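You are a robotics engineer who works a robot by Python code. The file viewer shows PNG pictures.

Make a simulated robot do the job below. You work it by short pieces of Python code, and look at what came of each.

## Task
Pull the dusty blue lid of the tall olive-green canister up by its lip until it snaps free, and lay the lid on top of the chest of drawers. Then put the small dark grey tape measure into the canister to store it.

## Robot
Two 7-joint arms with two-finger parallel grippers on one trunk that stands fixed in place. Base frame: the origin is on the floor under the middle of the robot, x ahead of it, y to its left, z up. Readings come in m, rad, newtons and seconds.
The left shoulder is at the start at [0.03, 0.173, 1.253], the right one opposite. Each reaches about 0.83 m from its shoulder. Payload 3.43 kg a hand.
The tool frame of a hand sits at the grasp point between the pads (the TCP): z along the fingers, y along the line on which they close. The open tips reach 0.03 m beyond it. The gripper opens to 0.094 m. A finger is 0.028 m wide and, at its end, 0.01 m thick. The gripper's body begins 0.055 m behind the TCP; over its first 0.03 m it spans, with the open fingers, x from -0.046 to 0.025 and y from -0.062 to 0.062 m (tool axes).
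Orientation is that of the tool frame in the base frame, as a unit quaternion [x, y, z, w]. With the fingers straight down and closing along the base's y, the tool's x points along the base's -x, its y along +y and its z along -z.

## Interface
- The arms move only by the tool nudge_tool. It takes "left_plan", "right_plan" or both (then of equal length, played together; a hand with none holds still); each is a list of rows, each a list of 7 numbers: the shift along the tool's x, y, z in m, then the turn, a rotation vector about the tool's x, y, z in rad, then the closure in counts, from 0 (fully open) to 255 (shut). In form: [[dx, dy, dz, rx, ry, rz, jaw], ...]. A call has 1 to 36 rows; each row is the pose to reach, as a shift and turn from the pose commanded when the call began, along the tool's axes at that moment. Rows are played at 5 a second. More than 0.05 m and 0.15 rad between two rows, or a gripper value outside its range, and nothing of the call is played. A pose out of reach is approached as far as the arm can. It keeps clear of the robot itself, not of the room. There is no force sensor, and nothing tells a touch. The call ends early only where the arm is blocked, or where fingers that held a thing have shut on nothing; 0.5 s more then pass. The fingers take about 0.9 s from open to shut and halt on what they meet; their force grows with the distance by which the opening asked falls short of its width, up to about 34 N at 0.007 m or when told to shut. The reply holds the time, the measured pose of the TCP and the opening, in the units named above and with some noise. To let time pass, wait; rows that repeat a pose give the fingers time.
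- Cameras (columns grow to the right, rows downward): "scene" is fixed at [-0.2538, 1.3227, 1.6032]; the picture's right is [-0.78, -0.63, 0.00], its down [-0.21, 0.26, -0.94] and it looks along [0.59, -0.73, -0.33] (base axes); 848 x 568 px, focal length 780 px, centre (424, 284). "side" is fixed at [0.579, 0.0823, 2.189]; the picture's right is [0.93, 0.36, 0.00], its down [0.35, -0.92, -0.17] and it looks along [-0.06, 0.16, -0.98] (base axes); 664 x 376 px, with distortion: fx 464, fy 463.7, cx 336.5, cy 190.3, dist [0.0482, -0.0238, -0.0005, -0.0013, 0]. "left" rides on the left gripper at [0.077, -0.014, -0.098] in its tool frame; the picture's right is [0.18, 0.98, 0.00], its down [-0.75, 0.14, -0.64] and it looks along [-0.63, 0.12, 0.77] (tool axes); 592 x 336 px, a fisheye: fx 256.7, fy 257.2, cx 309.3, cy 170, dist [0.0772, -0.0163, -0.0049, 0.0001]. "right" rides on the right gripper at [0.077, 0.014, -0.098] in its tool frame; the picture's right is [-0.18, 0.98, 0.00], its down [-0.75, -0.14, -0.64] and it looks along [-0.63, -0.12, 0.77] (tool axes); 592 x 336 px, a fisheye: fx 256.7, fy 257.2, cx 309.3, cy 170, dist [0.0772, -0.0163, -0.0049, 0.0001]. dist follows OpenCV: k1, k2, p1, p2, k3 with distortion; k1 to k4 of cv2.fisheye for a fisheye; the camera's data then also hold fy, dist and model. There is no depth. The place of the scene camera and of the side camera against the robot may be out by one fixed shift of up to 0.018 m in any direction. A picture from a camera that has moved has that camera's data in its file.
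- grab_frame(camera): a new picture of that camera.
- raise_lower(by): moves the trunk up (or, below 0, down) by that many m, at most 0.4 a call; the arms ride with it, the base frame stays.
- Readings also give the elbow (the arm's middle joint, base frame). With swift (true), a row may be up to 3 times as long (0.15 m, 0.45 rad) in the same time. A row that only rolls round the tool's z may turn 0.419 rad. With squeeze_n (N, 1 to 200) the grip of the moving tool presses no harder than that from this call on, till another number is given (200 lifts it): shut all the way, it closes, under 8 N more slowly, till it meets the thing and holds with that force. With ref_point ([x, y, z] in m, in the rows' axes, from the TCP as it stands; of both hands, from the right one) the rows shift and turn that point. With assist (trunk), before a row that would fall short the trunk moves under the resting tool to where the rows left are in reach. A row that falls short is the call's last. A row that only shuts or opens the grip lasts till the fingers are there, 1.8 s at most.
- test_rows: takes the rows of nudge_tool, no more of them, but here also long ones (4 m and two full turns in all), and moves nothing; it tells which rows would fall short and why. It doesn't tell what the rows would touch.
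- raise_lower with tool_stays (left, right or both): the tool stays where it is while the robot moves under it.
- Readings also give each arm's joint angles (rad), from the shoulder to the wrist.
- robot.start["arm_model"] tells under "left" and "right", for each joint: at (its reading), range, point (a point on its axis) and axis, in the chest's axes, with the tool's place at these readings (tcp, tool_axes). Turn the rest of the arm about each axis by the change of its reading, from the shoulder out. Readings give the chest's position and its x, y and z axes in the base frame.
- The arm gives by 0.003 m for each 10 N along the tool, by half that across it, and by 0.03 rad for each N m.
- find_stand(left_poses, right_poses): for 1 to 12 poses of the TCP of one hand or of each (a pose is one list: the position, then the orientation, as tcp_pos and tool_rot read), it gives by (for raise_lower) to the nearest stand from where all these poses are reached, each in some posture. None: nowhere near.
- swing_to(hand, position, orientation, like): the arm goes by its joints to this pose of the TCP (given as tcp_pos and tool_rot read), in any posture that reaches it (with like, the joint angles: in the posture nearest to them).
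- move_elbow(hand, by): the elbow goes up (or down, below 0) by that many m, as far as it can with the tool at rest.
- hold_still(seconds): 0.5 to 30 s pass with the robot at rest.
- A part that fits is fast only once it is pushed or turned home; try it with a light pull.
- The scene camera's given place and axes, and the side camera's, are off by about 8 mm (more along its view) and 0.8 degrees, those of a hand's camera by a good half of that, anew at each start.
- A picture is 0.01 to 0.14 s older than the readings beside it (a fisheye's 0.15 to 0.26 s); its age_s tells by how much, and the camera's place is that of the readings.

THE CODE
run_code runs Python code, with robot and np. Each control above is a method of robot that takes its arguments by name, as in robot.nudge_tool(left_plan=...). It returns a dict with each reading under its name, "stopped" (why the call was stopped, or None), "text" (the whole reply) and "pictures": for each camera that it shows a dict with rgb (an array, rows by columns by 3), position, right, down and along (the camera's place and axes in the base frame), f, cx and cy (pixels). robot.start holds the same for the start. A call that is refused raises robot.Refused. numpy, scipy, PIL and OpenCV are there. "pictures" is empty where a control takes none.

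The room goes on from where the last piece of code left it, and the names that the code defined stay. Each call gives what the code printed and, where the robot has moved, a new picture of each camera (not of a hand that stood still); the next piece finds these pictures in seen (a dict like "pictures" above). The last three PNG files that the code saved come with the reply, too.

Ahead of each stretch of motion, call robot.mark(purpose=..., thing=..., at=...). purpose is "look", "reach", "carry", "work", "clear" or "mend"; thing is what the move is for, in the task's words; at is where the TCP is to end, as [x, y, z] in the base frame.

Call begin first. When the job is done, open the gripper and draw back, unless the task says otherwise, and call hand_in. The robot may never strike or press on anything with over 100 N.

Request:
begin()

```text
The code runs in /workdir/runs/start0.
t: 0.0
left_tcp_pos: [0.2347, 0.3592, 1.4609]
left_tool_rot: [0.0, 1.0, 0.0, 0.0]
left_gripper_width: 0.0937
left_joint angles: [0.965, -0.365, 0.468, 1.529, -0.145, 1.766, -0.552]
left_elbow: [-0.0055, 0.2072, 1.5739]
right_tcp_pos: [0.2926, 0.0472, 1.3972]
right_tool_rot: [0.0, 1.0, 0.0, 0.0]
right_gripper_width: 0.0941
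right_joint angles: [-0.848, 0.284, 0.058, 1.566, -0.229, 1.571, 0.939]
right_elbow: [0.1102, -0.1879, 1.5667]
trunk travel left (down, up): [-0.37, 0.04]
chest position: [0.0002, 0.0007, 1.2517]
chest axes: [[1.0, 0.0, 0.0], [0.0, 1.0, 0.0], [0.0, 0.0, 1.0]]
at 0 s; pictures: scene, right, left, side
```

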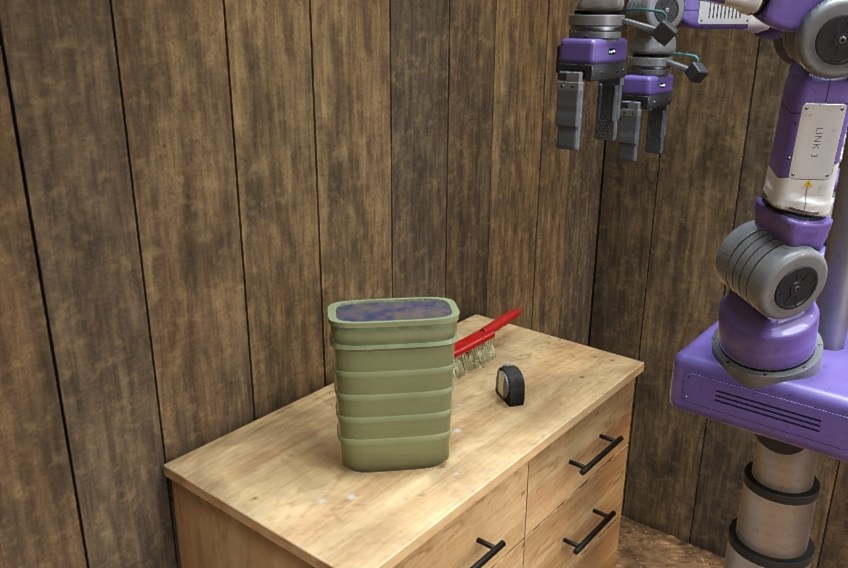

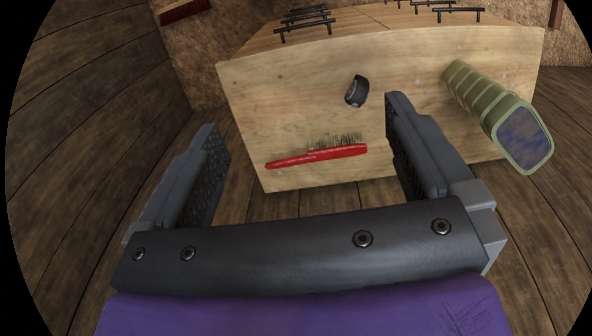

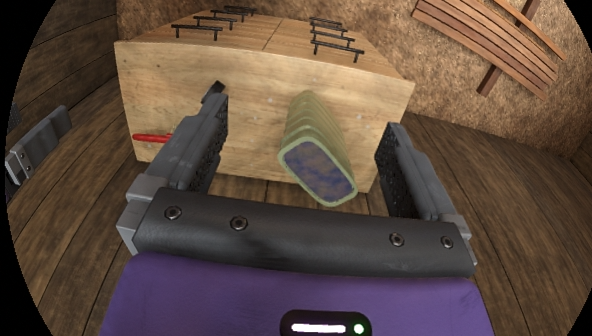

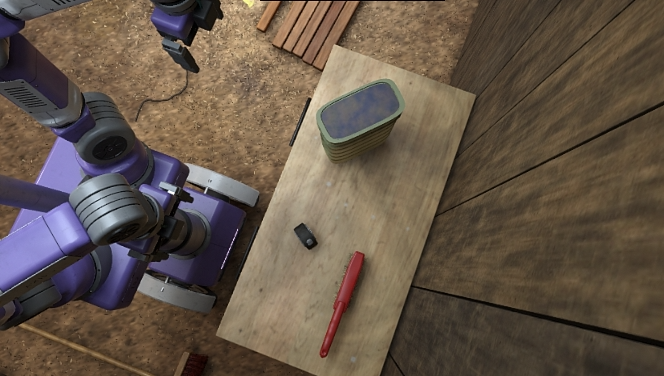

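```python
import cv2, numpy as np
from PIL import Image
S=robot.start
print(S.keys())
for k,v in S['pictures'].items():
    print(k,{a:b for a,b in v.items() if a!='rgb'}, v['rgb'].shape)
print(S['arm_model'])
def crop(p,box,sc,name):
    im=Image.fromarray(p['rgb']).crop(box); im=im.resize((int(im.width*sc),int(im.height*sc)),Image.BICUBIC); im.save(name)
P=S['pictures']
crop(P['scene'],(310,280,480,490),5,'a.png')
crop(P['side'],(300,65,420,175),8,'b.png')
crop(P['left'],(260,80,380,220),7,'c.png')
```

```text
dict_keys(['stopped', 'text', 't', 'left_tcp_pos', 'left_tool_rot', 'left_gripper_width', 'left_joint angles', 'left_elbow', 'right_tcp_pos', 'right_tool_rot', 'right_gripper_width', 'right_joint angles', 'right_elbow', 'trunk travel left (down, up)', 'chest position', 'chest axes', 'pictures', 'arm_model'])
scene {'position': array([-0.2538,  1.3227,  1.6032]), 'right': array([-0.7763, -0.6304,  0.    ]), 'down': array([-0.2086,  0.2568, -0.9437]), 'along': array([ 0.5949, -0.7326, -0.3308]), 'f': 780.3, 'cx': 424.0, 'cy': 284.0, 'age_s': 0.127} (568, 848, 3)
right {'position': array([0.2163, 0.062 , 1.4944]), 'right': array([0.1842, 0.9829, 0.001 ]), 'down': array([ 0.7531, -0.1418,  0.6425]), 'along': array([ 0.6317, -0.1175, -0.7663]), 'f': 256.7, 'cx': 309.3, 'cy': 170.0, 'fy': 257.2, 'dist': array([ 0.0772, -0.0163, -0.0049,  0.0001]), 'model': 'fisheye', 'age_s': 0.257} (336, 592, 3)
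left {'position': array([0.1577, 0.3455, 1.5589]), 'right': array([-1.841e-01,  9.829e-01, -8.000e-04]), 'down': array([0.7536, 0.1417, 0.6419]), 'along': array([ 0.631 ,  0.1177, -0.7668]), 'f': 256.7, 'cx': 309.3, 'cy': 170.0, 'fy': 257.2, 'dist': array([ 0.0772, -0.0163, -0.0049,  0.0001]), 'model': 'fisheye', 'age_s': 0.193} (336, 592, 3)
side {'position': array([0.579 , 0.0823, 2.189 ]), 'right': array([0.9346, 0.3557, 0.    ]), 'down': array([ 0.3503, -0.9204, -0.1735]), 'along': array([-0.0617,  0.1622, -0.9848]), 'f': 464.0, 'cx': 336.5, 'cy': 190.3, 'fy': 463.7, 'dist': array([ 0.0482, -0.0238, -0.0005, -0.0013,  0.    ]), 'model': 'radial', 'age_s': 0.109} (376, 664, 3)
{'left': {'at': [0.96534, -0.36495, 0.46775, 1.52821, -0.14504, 1.76575, -0.55117], 'range': [[-2.25147, 2.25147], [-1.46608, 2.05949], [-2.56563, 2.56563], [0.03491, 2.56563], [-2.86234, 2.86234], [-2.00713, 2.00713], [-3.00197, 3.00197]], 'point': [[0.03, 0.1192, -0.1485], [0.03, 0.1734, 0.0], [0.0104, 0.1778, 0.0946], [-0.0055, 0.206, 0.3208], [0.0656, 0.2557, 0.3737], [0.2348, 0.3597, 0.4129], [0.2348, 0.3597, 0.3429]], 'axis': [[0.0, 0.3429, 0.9394], [-0.8223, 0.5346, -0.1951], [0.2031, -0.0446, -0.9781], [-0.4942, 0.8577, -0.1417], [-0.8358, -0.5137, -0.1937], [-0.5236, 0.852, 0.0001], [0.0, 0.0, 1.0]], 'slides': [False, False, False, False, False, False, False], 'tcp': [0.2348, 0.3597, 0.2079], 'tool_axes': [[-1.0, 0.0001, 0.0], [0.0001, 1.0, 0.0], [0.0, 0.0, -1.0]]}, 'right': {'at': [-0.8491, 0.28536, 0.05707, 1.56556, -0.22899, 1.57149, 0.93829], 'range': [[-2.25147, 2.25147], [-1.46608, 2.05949], [-2.56563, 2.56563], [0.03491, 2.56563], [-2.86234, 2.86234], [-2.00713, 2.00713], [-3.00197, 3.00197]], 'point': [[0.03, -0.1192, -0.1485], [0.03, -0.1734, 0.0], [0.048, -0.1861, 0.0942], [0.1109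, -0.1869, 0.3138], [0.1737, -0.1149, 0.3484], [0.2933, 0.0484, 0.3486], [0.2933, 0.0484, 0.2786]], 'axis': [[0.0, 0.3429, -0.9394], [-0.7507, 0.6206, 0.2265], [0.1859, -0.1306, 0.9739], [-0.7856, 0.5755, 0.2272], [0.5911, 0.8066, 0.0006], [-0.8066, 0.591, 0.0001], [-0.0001, 0.0001, -1.0]], 'slides': [False, False, False, False, False, False, False], 'tcp': [0.2933, 0.0484, 0.1436], 'tool_axes': [[-1.0, -0.0001, 0.0001], [-0.0001, 1.0, 0.0001], [-0.0001, 0.0001, -1.0]]}}
at 0 s; pictures: a.png, b.png, c.png
```

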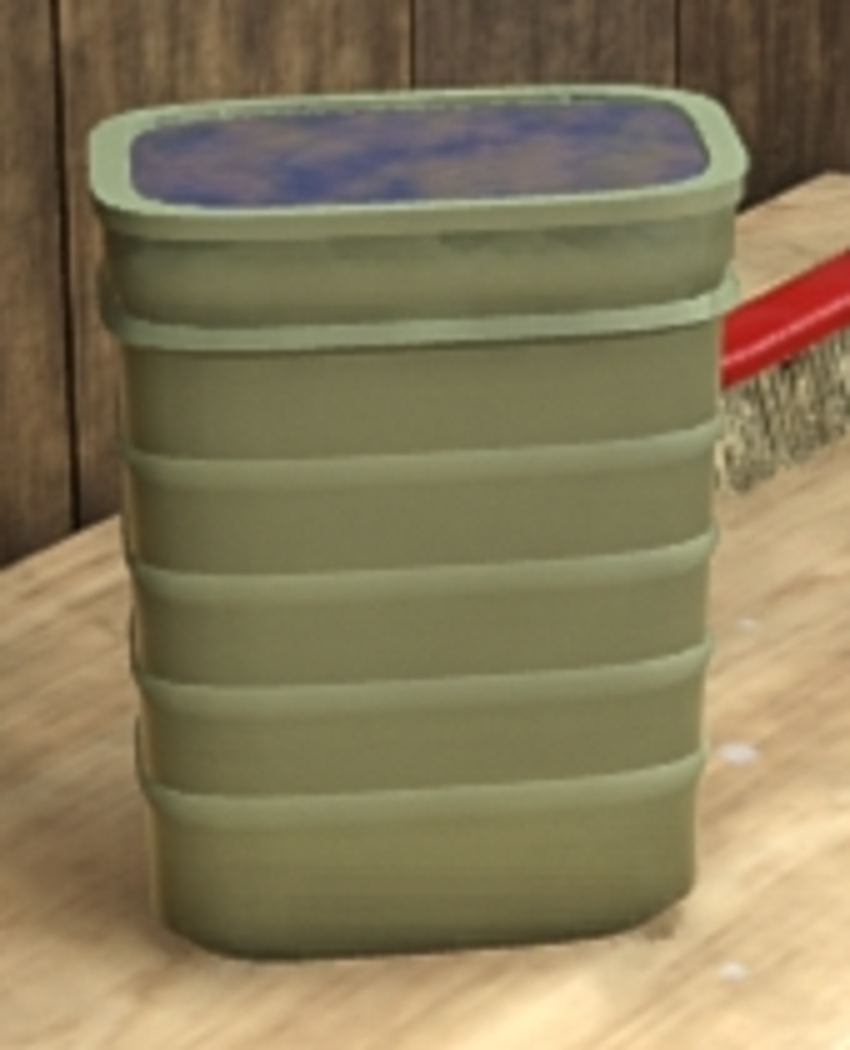

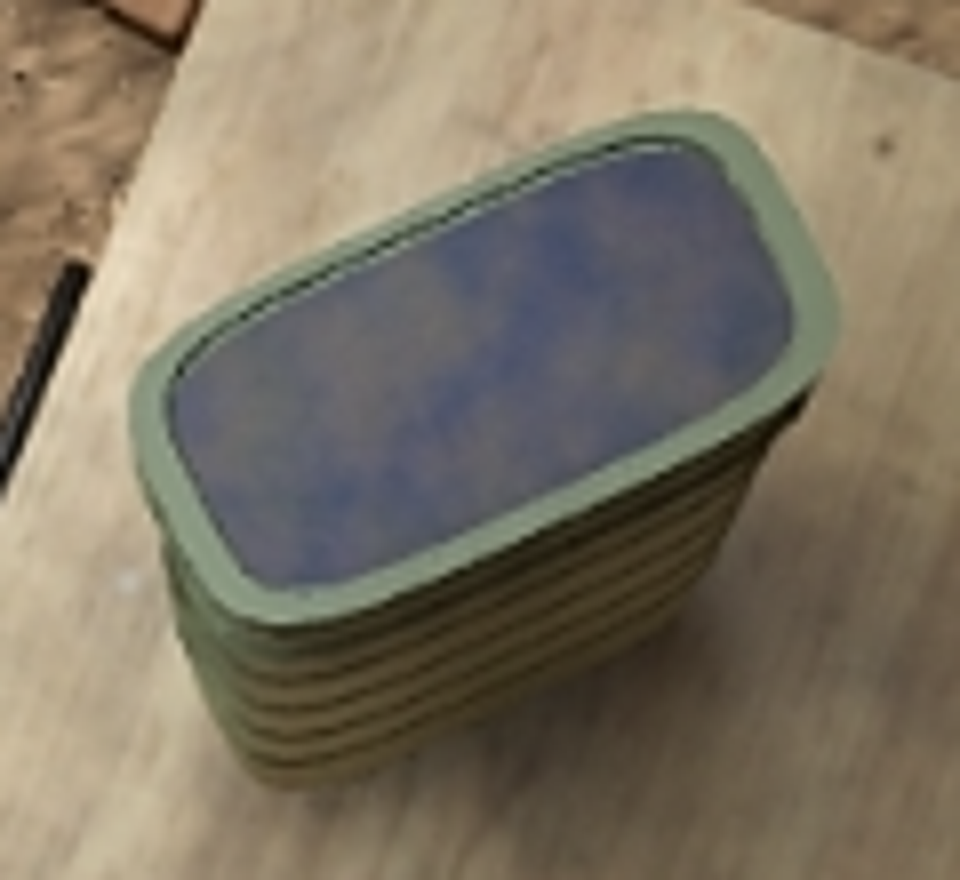

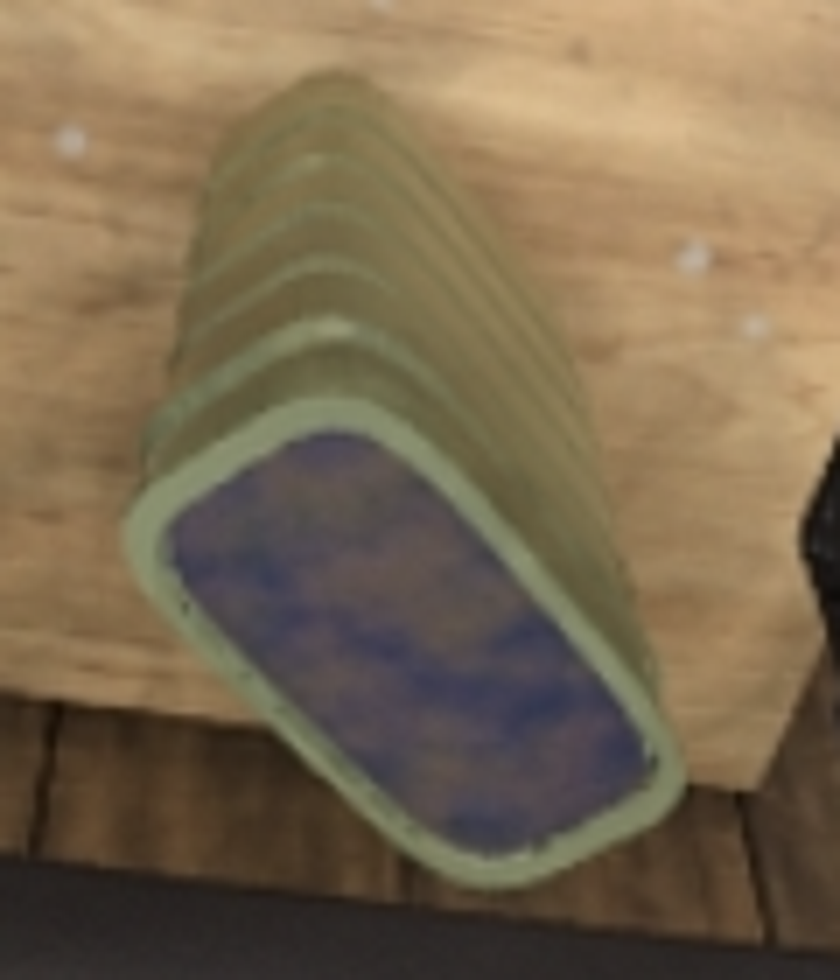

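```python
from scipy.spatial.transform import Rotation as Rot
from scipy.optimize import least_squares
def Kof(p): return np.array([[p['f'],0,p['cx']],[0,p.get('fy',p['f']),p['cy']],[0,0,1.]])
def Rof(p):
    M=np.array([p['right'],p['down'],p['along']]).T
    u,s,v=np.linalg.svd(M); return u@v
def ray(p,uv):
    uv=np.array(uv,float).reshape(-1,1,2)
    if p.get('model')=='fisheye': n=cv2.fisheye.undistortPoints(uv,Kof(p),np.array(p['dist'],float))
    elif 'dist' in p: n=cv2.undistortPoints(uv,Kof(p),np.array(p['dist'],float))
    else: n=cv2.undistortPoints(uv,Kof(p),None)
    n=n.reshape(-1,2); d=np.c_[n,np.ones(len(n))]@Rof(p).T
    return d/np.linalg.norm(d,axis=1)[:,None]
def proj(p,X):
    X=np.array(X,float).reshape(-1,3); c=(X-p['position'])@Rof(p)
    if p.get('model')=='fisheye':
        r=np.hypot(c[:,0],c[:,1]); th=np.arctan2(r,c[:,2]); k=p['dist']
        td=th*(1+k[0]*th**2+k[1]*th**4+k[2]*th**6+k[3]*th**8)
        n=c[:,:2]*(td/np.maximum(r,1e-9))[:,None]
        return np.c_[p['f']*n[:,0]+p['cx'],p['fy']*n[:,1]+p['cy']]
    uv,_=cv2.projectPoints(c,np.zeros(3),np.zeros(3),Kof(p),np.array(p['dist'],float) if 'dist' in p else None)
    return uv.reshape(-1,2)
def onz(p,uv,z):
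    d=ray(p,uv); t=(z-p['position'][2])/d[:,2]; return p['position']+d*t[:,None]
def tri(obs):
    A=np.zeros((3,3));b=np.zeros(3)
    for p,uv in obs:
        d=ray(p,uv)[0]; M=np.eye(3)-np.outer(d,d); A+=M; b+=M@p['position']
    X=np.linalg.solve(A,b)
    return X,[np.round(proj(p,X)[0]-uv,1) for p,uv in obs]
np.set_printoptions(precision=4,suppress=True)
# chest corners
print('front right',tri([(P['scene'],(644,362)),(P['side'],(217,335)),(P['right'],(215,64)),(P['left'],(114,41))]))
print('back left',tri([(P['scene'],(164,465)),(P['side'],(476,95)),(P['left'],(369,193))]))
print('front left',tri([(P['side'],(337,45)),(P['left'],(415,83)),(P['right'],(545,27))]))
print('back right',tri([(P['scene'],(477,314)),(P['right'],(265,193)),(P['left'],(135,160))]))
print('lid centre',tri([(P['scene'],(394,310)),(P['side'],(360.3,110.7)),(P['right'],(523,137)),(P['left'],(318,171.5))]))
print('tape',tri([(P['scene'],(510,385)),(P['side'],(305,236)),(P['right'],(357,91))]))
crop(P['right'],(430,45,570,185),7,'a.png')
crop(P['scene'],(480,350,540,420),12,'b.png')
crop(P['side'],(280,210,330,260),16,'c.png')
```

```text
front right (array([ 0.3433, -0.19  ,  0.8835]), [array([ 4.8, -1.8]), array([1.3, 2. ]), array([ 2.3, -1. ]), array([1.4, 0.8])])
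back left (array([0.7905, 0.7086, 0.8794]), [array([7.8, 2.1]), array([2.7, 2.2]), array([3.3, 1.2])])
front left (array([0.3409, 0.6997, 0.8822]), [array([-1.5,  4.1]), array([4.5, 0.7]), array([-0.2,  1.3])])
back right (array([ 0.8059, -0.2093,  0.8697]), [array([3. , 0.4]), array([-1.4,  0.4]), array([2.4, 1.6])])
lid centre (array([0.5055, 0.4419, 1.1448]), [array([8.6, 4. ]), array([1.4, 4.9]), array([2.2, 2.2]), array([5.8, 3.2])])
tape (array([0.4738, 0.1406, 0.9106]), [array([6.1, 0.3]), array([3.2, 2.1]), array([ 3.5, -0.4])])
at 0 s; pictures: a.png, b.png, c.png
```

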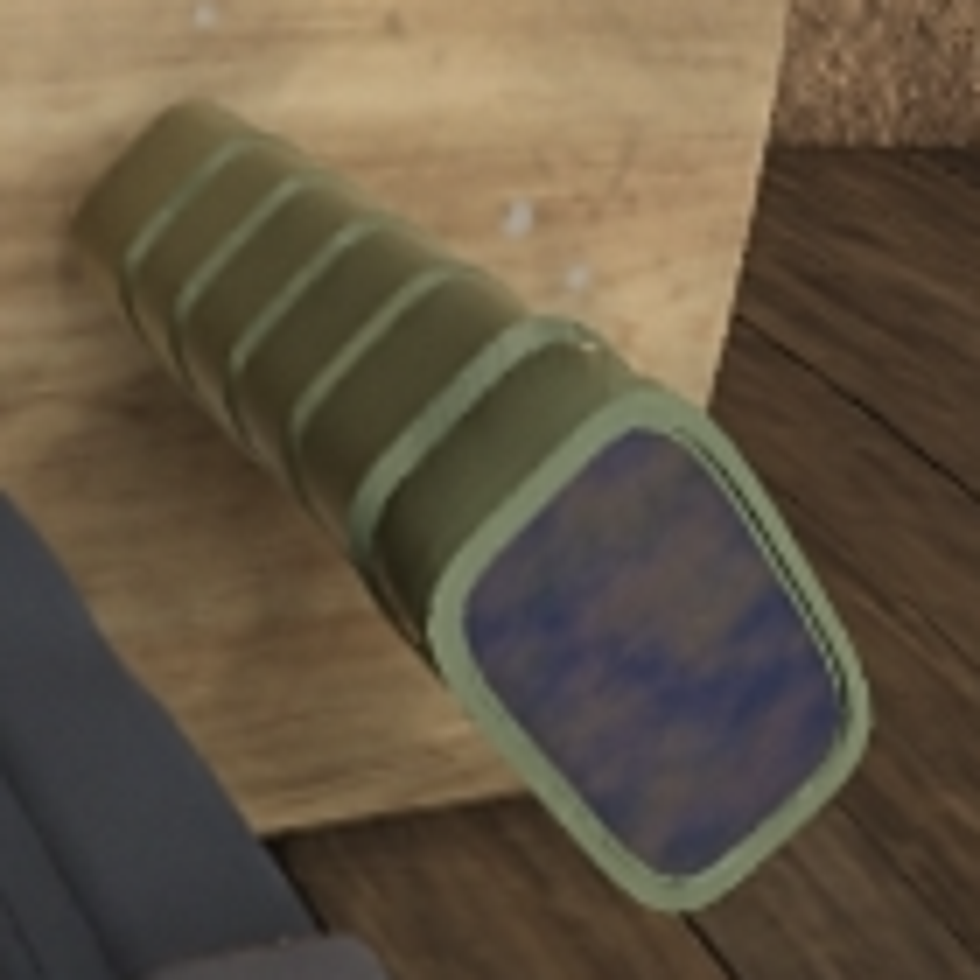

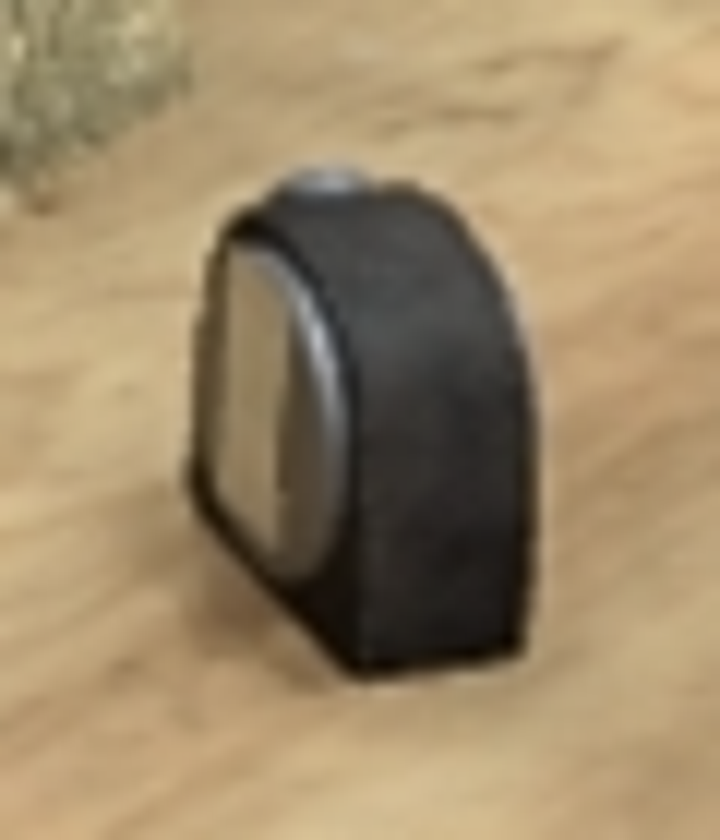

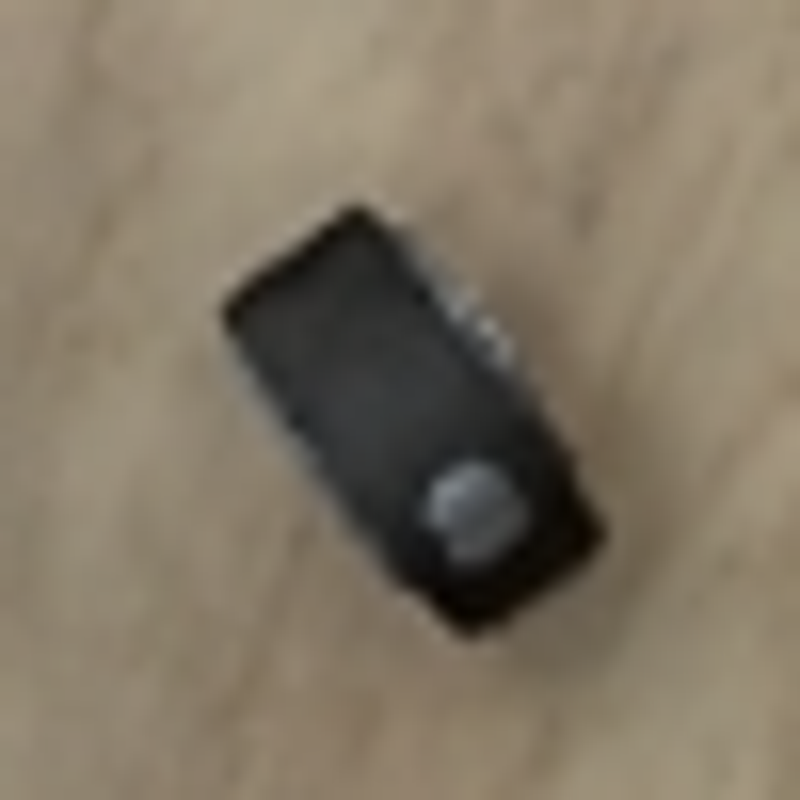

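```python
def avg(cam,n=6):
    ps=[robot.grab_frame(camera=cam)['pictures'][cam] for _ in range(n)]
    q=dict(ps[-1]); q['rgb']=np.clip(np.mean([p['rgb'].astype(float) for p in ps],0)+.5,0,255).astype(np.uint8)
    for k in ['position','right','down','along']: q[k]=np.mean([p[k] for p in ps],0)
    return q
A={c:avg(c) for c in ['scene','side','left','right']}
from PIL import ImageDraw
def tiles(items,name,half=16,sc=8,cols=4):
    n=len(items); W=2*half*sc; rows=(n+cols-1)//cols
    out=Image.new('RGB',(cols*W,rows*W))
    for i,(p,(u,v),lab) in enumerate(items):
        M=np.array([[sc,0,W/2-u*sc],[0,sc,W/2-v*sc]],float)
        im=Image.fromarray(cv2.warpAffine(p['rgb'],M,(W,W),flags=cv2.INTER_CUBIC))
        d=ImageDraw.Draw(im); c=W//2
        for a,b in [((c-14,c),(c-4,c)),((c+4,c),(c+14,c)),((c,c-14),(c,c-4)),((c,c+4),(c,c+14))]: d.line([a,b],fill=(0,255,255))
        d.text((3,3),f'{lab} {u:.1f},{v:.1f}',fill=(255,255,0))
        out.paste(im,((i%cols)*W,(i//cols)*W))
    out.save(name)
obs={
'FR':{'scene':(644,362),'side':(217,335),'right':(215,64),'left':(114,41)},
'BL':{'scene':(164,465),'side':(476,95),'left':(369,193)},
'FL':{'side':(337,45),'left':(415,83),'right':(545,27)},
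'BR':{'scene':(477,314),'right':(265,193),'left':(135,160)},
'd1':{'scene':(351.5,497),'left':(358.7,116.3),'right':(503.3,75.4)},
'd2':{'scene':(321.5,501),'left':(367.5,126.3),'right':(512,84)},
'd3':{'scene':(457,430),'left':(269.7,99.8),'side':(315.4,137)},
'd4':{'scene':(456.3,473.7),'left':(313.8,79.5),'right':(459,46.7)},
}
it=[(A[c],uv,k+' '+c) for k,o in obs.items() for c,uv in o.items()]
tiles(it[:13],'a.png',cols=5); tiles(it[13:],'b.png')
crop(A['scene'],(540,20,720,175),6,'c.png')
```

```text
at 0 s; pictures: a.png, b.png, c.png
```

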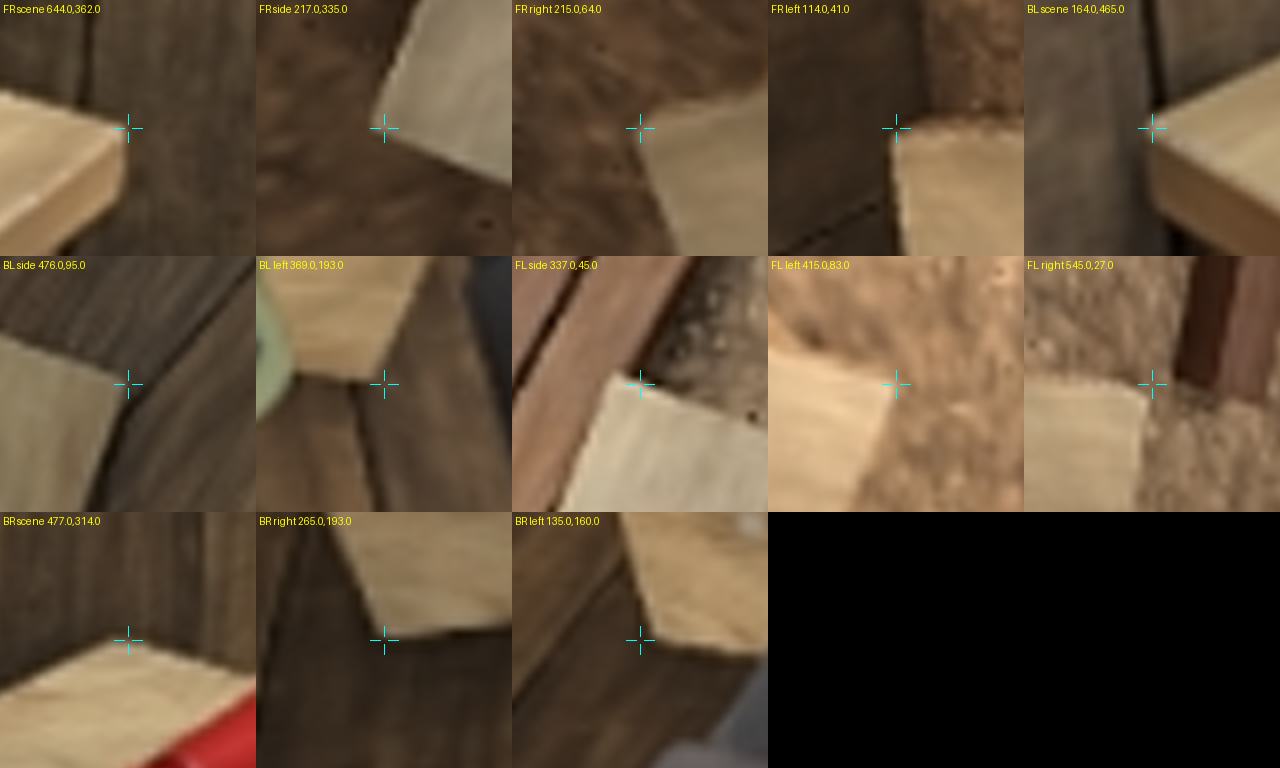

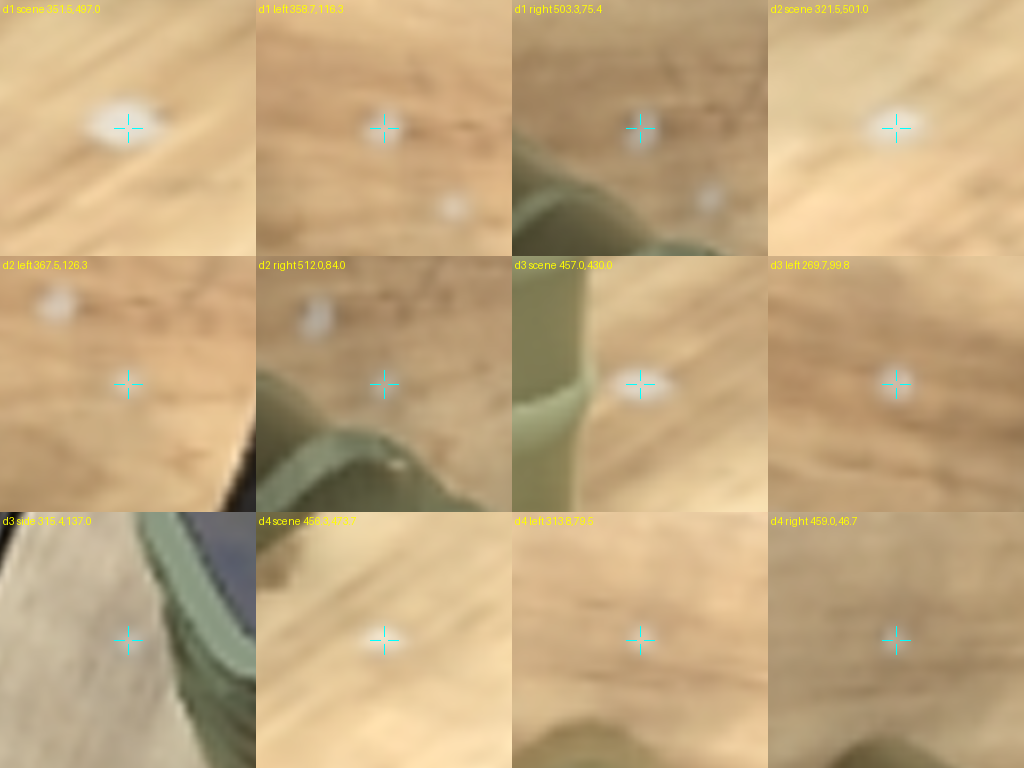

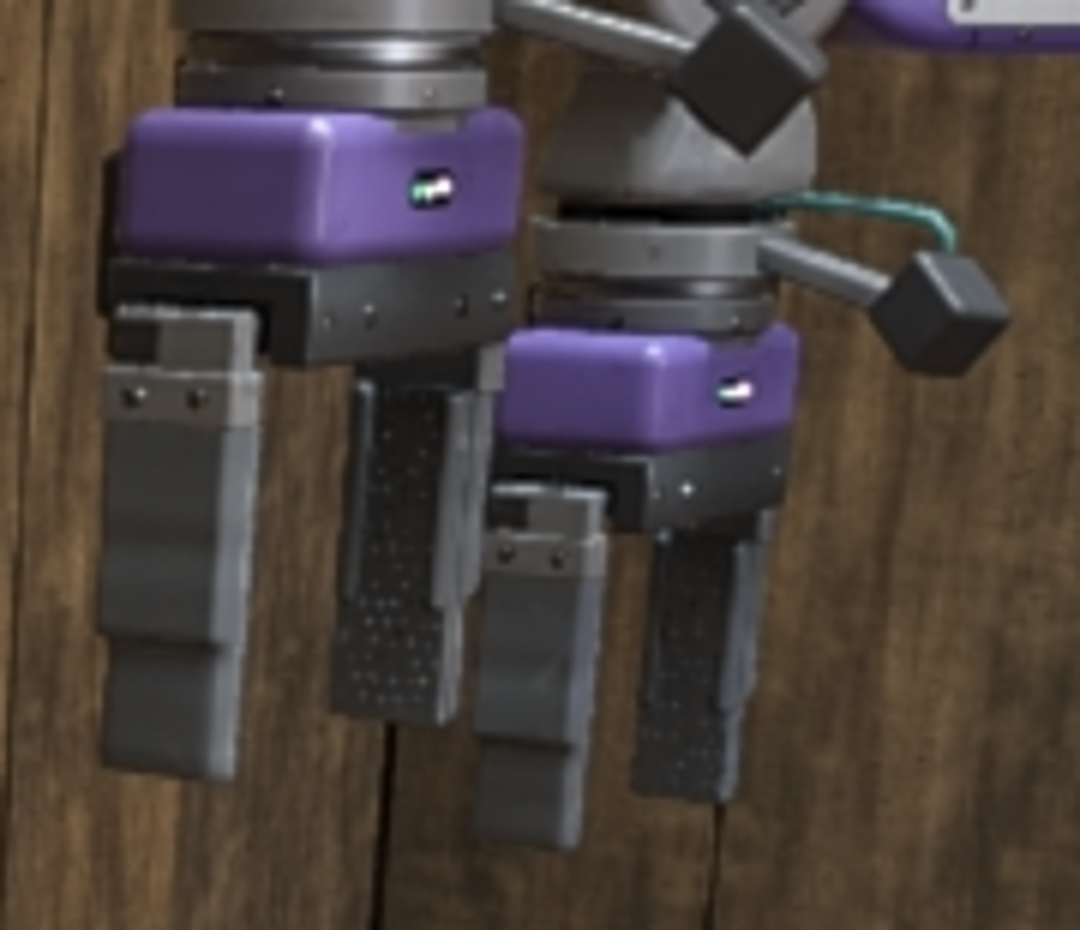

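```python
def T(r,h): return np.array(r[h+'_tcp_pos']),Rot.from_quat(r[h+'_tool_rot']).as_matrix()
it=[]
for h in ['left','right']:
    p,R=T(S,h)
    for sy in (-1,1):
        for sx in (1,-1):
            X=p+R@np.array([sx*0.014,sy*0.047,0.03])
            it.append((A[h],proj(A[h],X)[0],f'{h} {sx} {sy}'))
tiles(it,'a.png',half=20,sc=7)
crop(A['side'],(130,0,240,90),9,'b.png')
p,R=T(S,'left')
for sy in (-1,1):
    for sx in (1,-1):
        X=p+R@np.array([sx*0.014,sy*0.047,0.03]); print(sx,sy,(proj(A['side'],X)[0]+.5-[130,0])*9,(proj(A['scene'],X)[0]+.5-[540,20])*6)
crop(A['side'],(200,30,490,376),3.5,'c.png')
```

```text
1 -1 [539.8249 643.5897] [472.1261 737.6161]
-1 -1 [675.4357 693.7844] [361.5895 725.5814]
1 1 [734.1222 218.1248] [277.0161 791.5612]
-1 1 [867.519  266.9171] [162.2336 777.8452]
at 0 s; pictures: a.png, b.png, c.png
```

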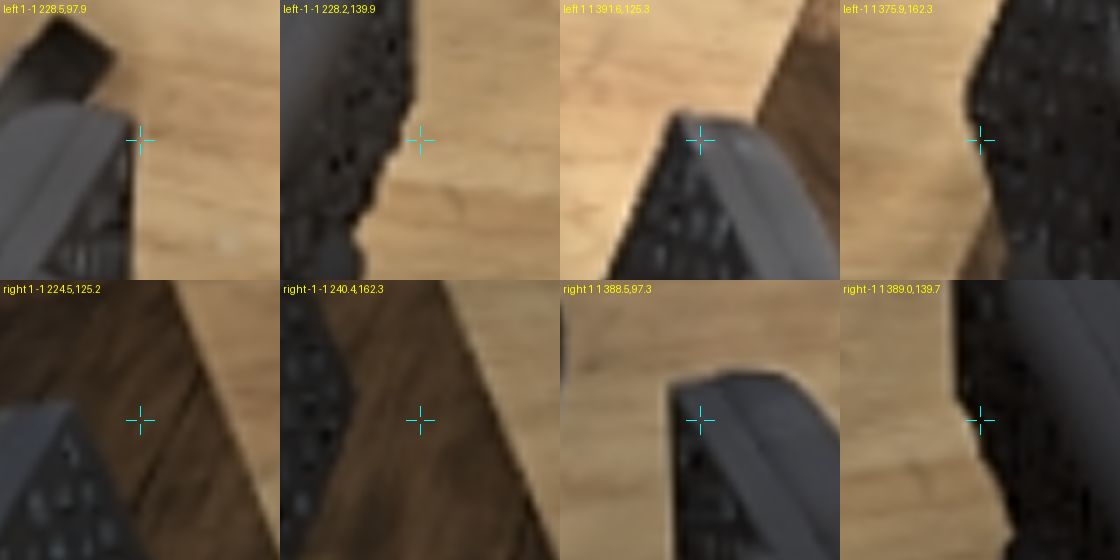

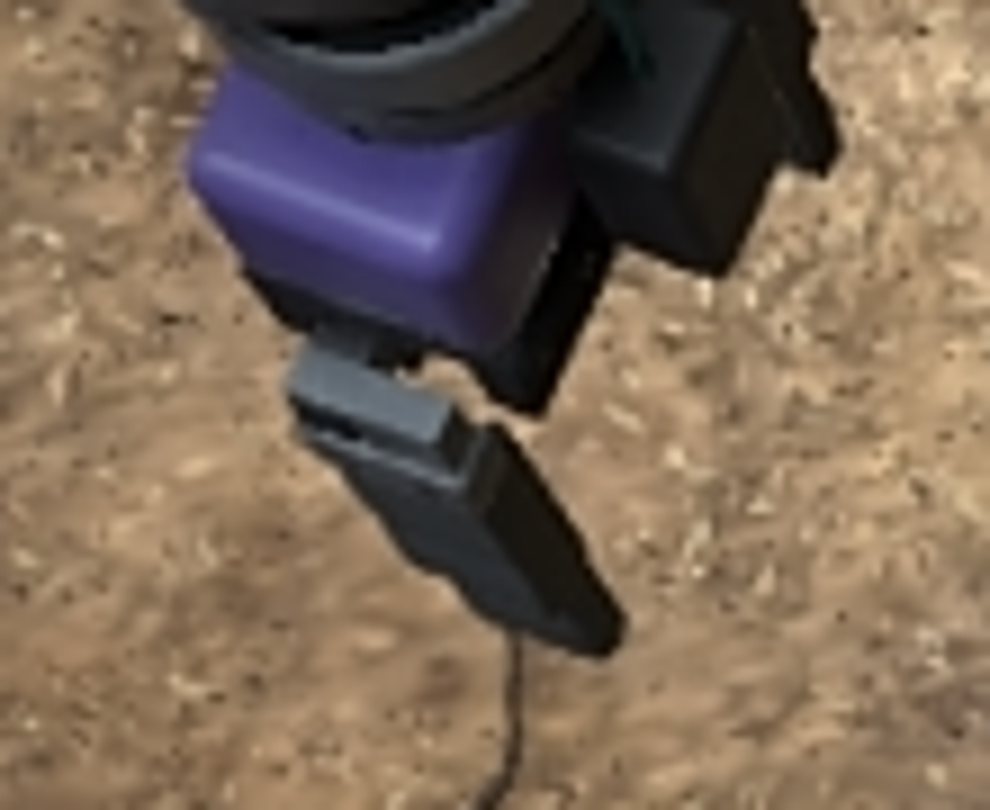

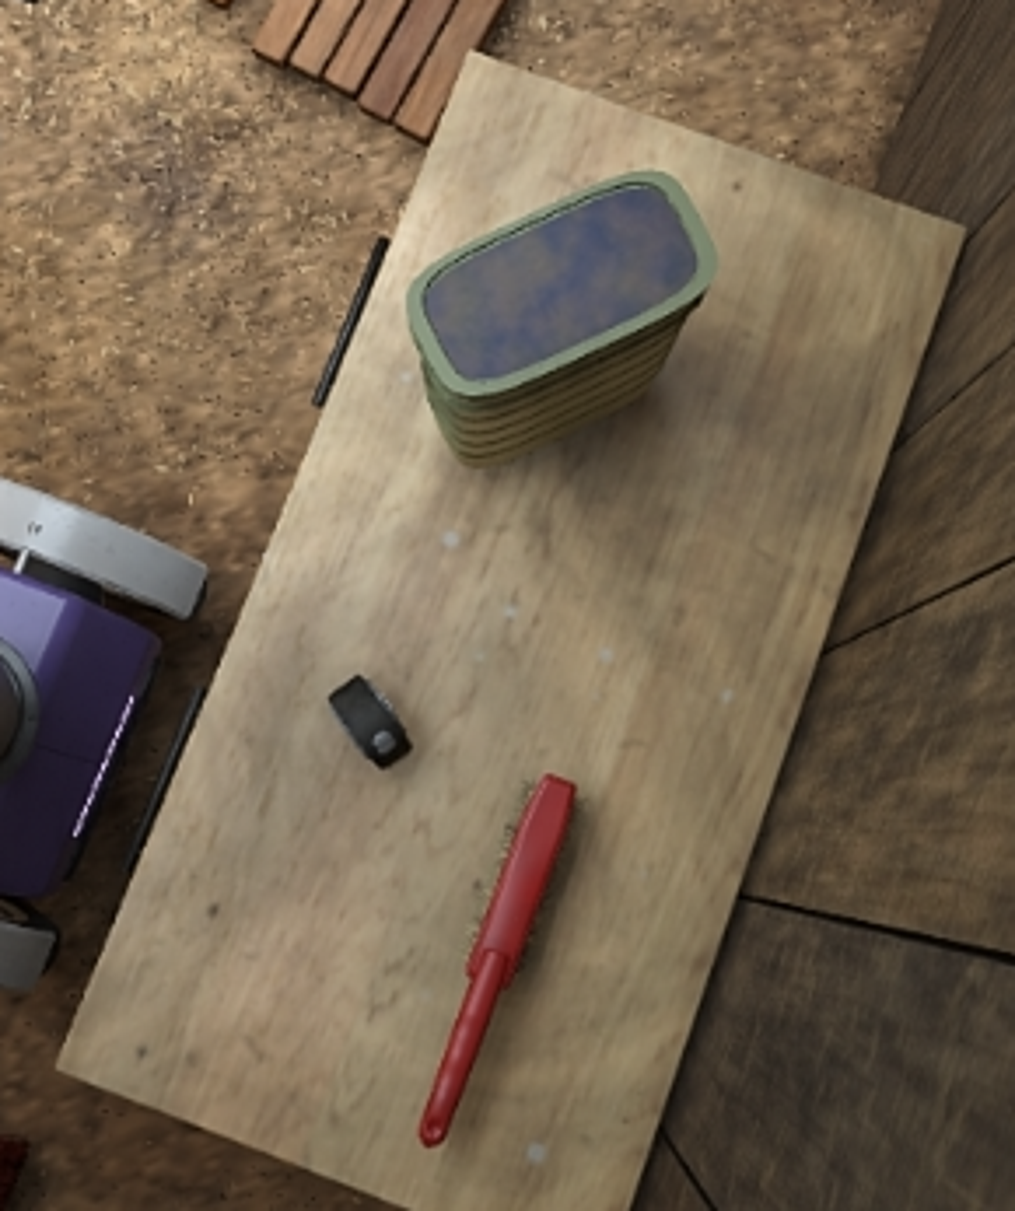

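```python
obs={
'FR':{'scene':(643.8,361.8),'side':(215.3,335),'right':(214.3,62.7),'left':(113.3,41.6)},
'BL':{'scene':(163.4,464.5),'side':(475.5,94.3),'left':(367.4,192.4)},
'FL':{'side':(333.5,43.8),'left':(415,83),'right':(544.7,27.6)},
'BR':{'scene':(475.3,314),'right':(264.5,193),'left':(136.5,159.8)},
'd1':{'scene':(351.0,496.7),'left':(358.7,116.3),'right':(503.6,75.4)},
'd2':{'scene':(321.5,500.7),'left':(367.5,126.3),'right':(512,84.2)},
'd3':{'scene':(457.2,430.2),'left':(269.7,99.8),'side':(328.1,183.8)},
'd4':{'scene':(456.2,473.6),'left':(313.8,79.5),'right':(459,46.7),'side':(315.5,137.2)},
}
pts=[(k,c,A[c],uv) for k,o in obs.items() for c,uv in o.items()]
known=[]
def addk(c,p,r,h,loc,uv,w=1):
    P_,R_=T(r,h); known.append((c,p,P_+R_@np.array(loc),np.array(uv,float),w))
sc=lambda x,y:(540+x/6-.5,20+y/6-.5)
for h,loc,uv in [('left',(-.014,-.047,.03),sc(333,714)),('left',(.014,-.047,.03),sc(440,724)),('left',(-.014,.057,.03),sc(103,768)),('left',(.014,.047,.03),sc(236,778)),
 ('right',(-.014,-.047,.03),sc(632,793)),('right',(.014,-.047,.03),sc(722,802)),('right',(-.014,.057,.03),sc(474,838)),('right',(.014,.047,.03),sc(580,847))]:
    addk('scene',A['scene'],S,h,loc,uv)
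addk('side',A['side'],S,'left',(-.014,-.047,.03),(130+628/9-.5,625/9-.5))
addk('side',A['side'],S,'left',(-.014,.047,.03),(130+828/9-.5,180/9-.5))
for h,loc,uv in [('left',(.014,-.047,.03),(227.6,94.6)),('left',(-.014,-.047,.03),(227.2,135)),('left',(.014,.047,.03),(388.2,121)),('left',(-.014,.047,.03),(373.6,156.8)),
 ('right',(.014,-.047,.03),(215,122.4)),('right',(-.014,-.047,.03),(231.3,158.3)),('right',(.014,.047,.03),(384.2,92)),('right',(-.014,.047,.03),(385.3,135.5))]:
    addk(h,A[h],S,h,loc,uv,0.6)
cams=['scene','side','left','right']
def corr(p,x):
    q=dict(p); R=Rof(p); q['position']=p['position']+R@x[:3]; R2=R@Rot.from_rotvec(x[3:]).as_matrix()
    q['right'],q['down'],q['along']=R2.T; q['cx']=p['cx']-.5; q['cy']=p['cy']-.5; return q
def BA(pts,known):
    names=sorted({k for k,*_ in pts})
    def f(x):
        C={c:x[6*i:6*i+6] for i,c in enumerate(cams)}; sh=x[24:27]; z=x[27]; XY=x[28:].reshape(-1,2); r=[]
        for c in cams:
            if c in('scene','side'):
                r+=list((C[c][:3]-Rof(A[c]).T@sh)/[.005,.005,.008])+list(C[c][3:]/.009)
            else: r+=list(C[c][:3]/.003)+list(C[c][3:]/.005)
        r+=list(sh/.009)
        for k,c,p,uv in pts: r+=list((proj(corr(p,C[c]),[*XY[names.index(k)],z])[0]-uv)/.5)
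        for c,p,X,uv,w in known: r+=list((proj(corr(p,C[c]),X)[0]-uv)*w/.8)
        return np.array(r)
    x0=np.r_[np.zeros(27),.88,np.concatenate([[onz(p,uv,.88)[0,:2] for k,c,p,uv in pts if k==n][0] for n in names])]
    s=least_squares(f,x0,x_scale=.01); x=s.x
    sd=np.sqrt(np.diag(np.linalg.inv(s.jac.T@s.jac)))
    print('cost',s.cost,'z',x[27],sd[27],'shift',x[24:27]); print(np.round(s.fun,1))
    for i,n in enumerate(names): print(n,x[28+2*i:30+2*i],sd[28+2*i:30+2*i])
    return {c:x[6*i:6*i+6] for i,c in enumerate(cams)},x[27]
C,ZT=BA(pts,known); print(C)
B={c:corr(A[c],C[c]) for c in cams}
print('lid centre',tri([(B['scene'],(393.5,309.7)),(B['side'],(360,110.3)),(B['right'],(522.5,137)),(B['left'],(317.5,171.5))]))
```

```text
cost 16.932238514622178 z 0.8809471222221623 0.003203627678879068 shift [-0.0004 -0.008  -0.0063]
[ 0.5  0.   1.3  0.4  0.4 -0.4  0.  -0.4  0.3 -0.7  1.   0.4  0.1  0.8
 -1.1 -0.7  0.9  0.6  1.5  0.4  1.8  0.1 -1.   0.1 -0.  -0.9 -0.7 -0.5
  0.8 -0.4 -0.4 -0.1  0.7 -0.8 -0.5  0.3  0.1  0.3 -0.   0.2  0.2 -0.8
  0.3  0.7  0.3 -0.3  0.6 -0.2 -0.4 -0.  -1.1 -0.3  0.7  0.3 -0.1  0.5
  0.3  0.1  0.3 -0.1  0.   0.   0.1 -0.3 -0.3  0.2  0.  -0.2 -0.3  0.7
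 -0.2 -0.1 -0.2  0.4 -0.2 -0.  -0.5  0.4  0.6 -1.1 -0.1 -0.1  0.3 -0.5
  0.2  0.9 -0.2 -0.1 -0.5  0.3 -0.1 -0.2  0.2  0.8 -0.3  0.4 -1.  -0.6
  0.7  0.3 -0.4  0.3  0.3 -0.5 -0.2 -0.8  0.3  0.  -0.8  0.7  1.1 -0.1
 -0.4  0.   0.3]
BL [0.7941 0.6975] [0.0038 0.0028]
BR [ 0.7949 -0.1985] [0.0043 0.0035]
FL [0.3469 0.6972] [0.0021 0.0025]
FR [ 0.3463 -0.196 ] [0.0018 0.003 ]
d1 [0.4891 0.5653] [0.0022 0.002 ]
d2 [0.5171 0.6021] [0.0023 0.0022]
d3 [0.4838 0.2953] [0.0022 0.0016]
d4 [0.4013 0.4095] [0.0018 0.0015]
{'scene': array([ 0.0078,  0.0042,  0.018 ,  0.0038,  0.0036, -0.004 ]), 'side': array([-0.003 ,  0.0063,  0.0071, -0.0066,  0.0086,  0.0032]), 'left': array([ 0.0003,  0.0024, -0.0032, -0.0035,  0.0046,  0.003 ]), 'right': array([ 0.0044,  0.0012,  0.0053,  0.0005, -0.0051,  0.0003])}
lid centre (array([0.5088, 0.4355, 1.1446]), [array([1.6, 3. ]), array([-1.2,  1.4]), array([1.1, 2.3]), array([1.2, 1.2])])
at 0 s; pictures: none, as the robot has not moved
```

```python
def ortho(p,c,u,v,hu,hv,res=0.0004):
    a=np.arange(-hu,hu,res); b=np.arange(hv,-hv,-res); aa,bb=np.meshgrid(a,b)
    X=np.array(c)+aa.reshape(-1,1)*np.array(u)+bb.reshape(-1,1)*np.array(v)
    uv=proj(p,X).astype(np.float32)
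    im=cv2.remap(p['rgb'],uv[:,0].reshape(aa.shape),uv[:,1].reshape(aa.shape),cv2.INTER_CUBIC)
    return im
def grid(im,hu,hv,res,step=.01):
    im=Image.fromarray(im); d=ImageDraw.Draw(im)
    for i in range(-int(hu/step),int(hu/step)+1):
        for j in range(-int(hv/step),int(hv/step)+1):
            x=(i*step+hu)/res;y=(hv-j*step)/res
            col=(255,0,0) if (i%5==0 and j%5==0) else (255,255,255)
            s=2 if (i%5==0 and j%5==0) else 0.6
            d.ellipse([x-s,y-s,x+s,y+s],fill=col)
    return np.array(im)
# blue panel contours
cont={}
for c,seed in [('scene',(393,310)),('side',(360,110)),('right',(522,137)),('left',(317,171))]:
    im=B[c]['rgb'].astype(np.float32); k=4
    u0,v0=seed[0]-70,seed[1]-60
    sub=cv2.resize(im[v0:v0+120,u0:u0+140],None,fx=k,fy=k,interpolation=cv2.INTER_CUBIC)
    g=sub[...,1]; 
    gm=(sub[...,1]-0.5*(sub[...,0]+sub[...,2]))
    ins=np.median(g[60*k-12:60*k+12,70*k-30:70*k+30]); rim=np.percentile(g[gm>14],90)
    m=(g<(ins+rim)/2+2).astype(np.uint8)
    m=cv2.morphologyEx(m,cv2.MORPH_OPEN,np.ones((9,9),np.uint8))
    n,l=cv2.connectedComponents(m); mm=(l==l[60*k,70*k]).astype(np.uint8)
    cc=max(cv2.findContours(mm,cv2.RETR_EXTERNAL,cv2.CHAIN_APPROX_NONE)[0],key=len)[:,0]
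    cont[c]=(cc+.5)/k-.5+[u0,v0]
    for z in (1.14,1.145,1.15):
        X=onz(B[c],cont[c],z); r=cv2.minAreaRect((X[:,:2]*1000).astype(np.float32)); print(c,z,np.round(r[0],1),np.round(r[1],1),round(r[2],1))
yaw=np.radians(47); u=np.array([np.cos(yaw),np.sin(yaw),0]); v=np.array([-u[1],u[0],0])
ims=[grid(ortho(B[c],[.509,.4355,1.147],u,v,.12,.07),.12,.07,.0004) for c in cams]
Image.fromarray(np.vstack([np.hstack(ims[:2]),np.hstack(ims[2:])])).save('a.png')
crop(A['scene'],(320,285,470,375),9,'b.png')
```

```text
scene 1.14 [529. 417.] [186.2  90.5] 46.8
scene 1.145 [520.4 426.8] [184.1  89.5] 46.8
scene 1.15 [511.8 436.6] [182.1  88.5] 46.8
side 1.14 [509.  442.9] [186.7  91.9] 46.7
side 1.145 [509.3 441.1] [185.8  91.5] 46.7
side 1.15 [509.7 439.4] [184.9  91.1] 46.7
right 1.14 [519.5 448.7] [187.9  89.2] 47.8
right 1.145 [515.3 443.3] [185.2  88. ] 47.8
right 1.15 [511.  437.8] [182.6  86.7] 47.8
left 1.14 [519.9 439.9] [188.2  91.5] 45.9
left 1.145 [515.6 438.8] [185.9  90.4] 45.9
left 1.15 [511.3 437.6] [183.7  89.3] 45.9
at 0 s; pictures: a.png, b.png
```

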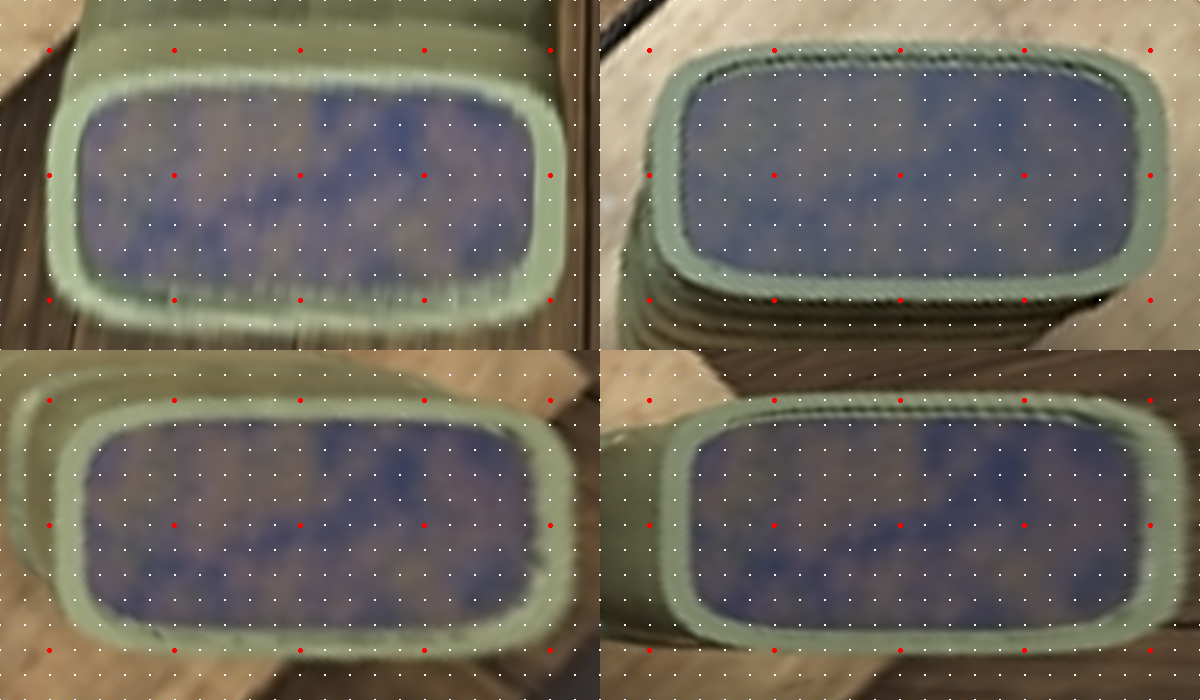

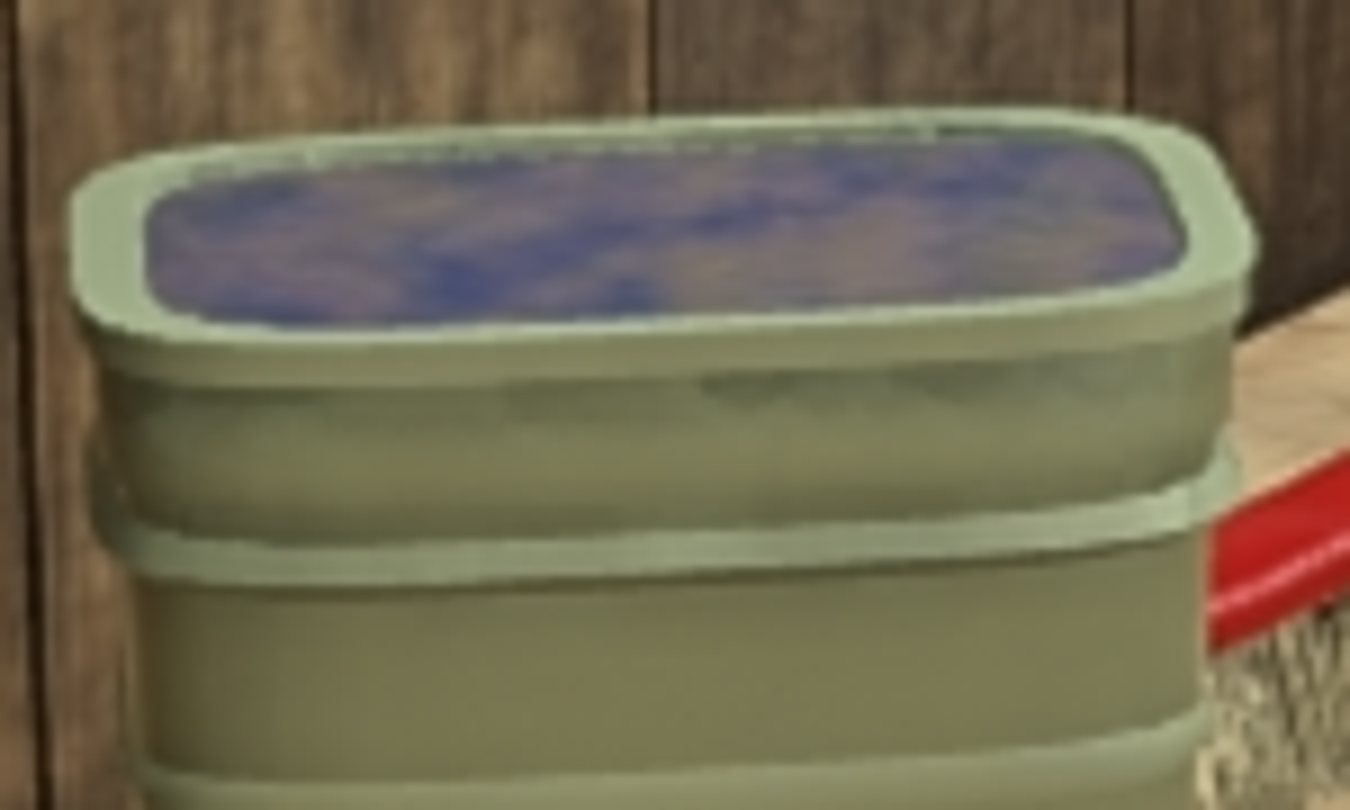

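```python
yaw=np.radians(46.8); u=np.array([np.cos(yaw),np.sin(yaw),0]); v=np.array([-u[1],u[0],0]); ez=np.array([0,0,1.])
c0=np.array([.5103,.4378,0])
A2=avg('scene',12); B['scene']=corr(A2,C['scene'])
def cropg(p,box,sc,name,gain=1,step=5):
    im=p['rgb'][box[1]:box[3],box[0]:box[2]].astype(np.float32)*gain
    im=cv2.resize(im,None,fx=sc,fy=sc,interpolation=cv2.INTER_LANCZOS4)
    im=Image.fromarray(np.clip(im,0,255).astype(np.uint8)); 
    if name: im.save(name)
    return im
a=cropg(A2,(320,295,355,370),14,None,1.3); b=cropg(A2,(435,290,470,365),14,None,1.3)
Image.fromarray(np.hstack([np.array(a),np.array(b)])).save('a.png')
im=grid(ortho(B['scene'],c0+[0,0,1.0],-u,ez,.13,.18,.0003),.13,.18,.0003); Image.fromarray(im).save('b.png')
cropg(A['right'],(435,52,560,182),9,'c.png',1.4)
```

```text
at 0 s; pictures: a.png, b.png, c.png
```

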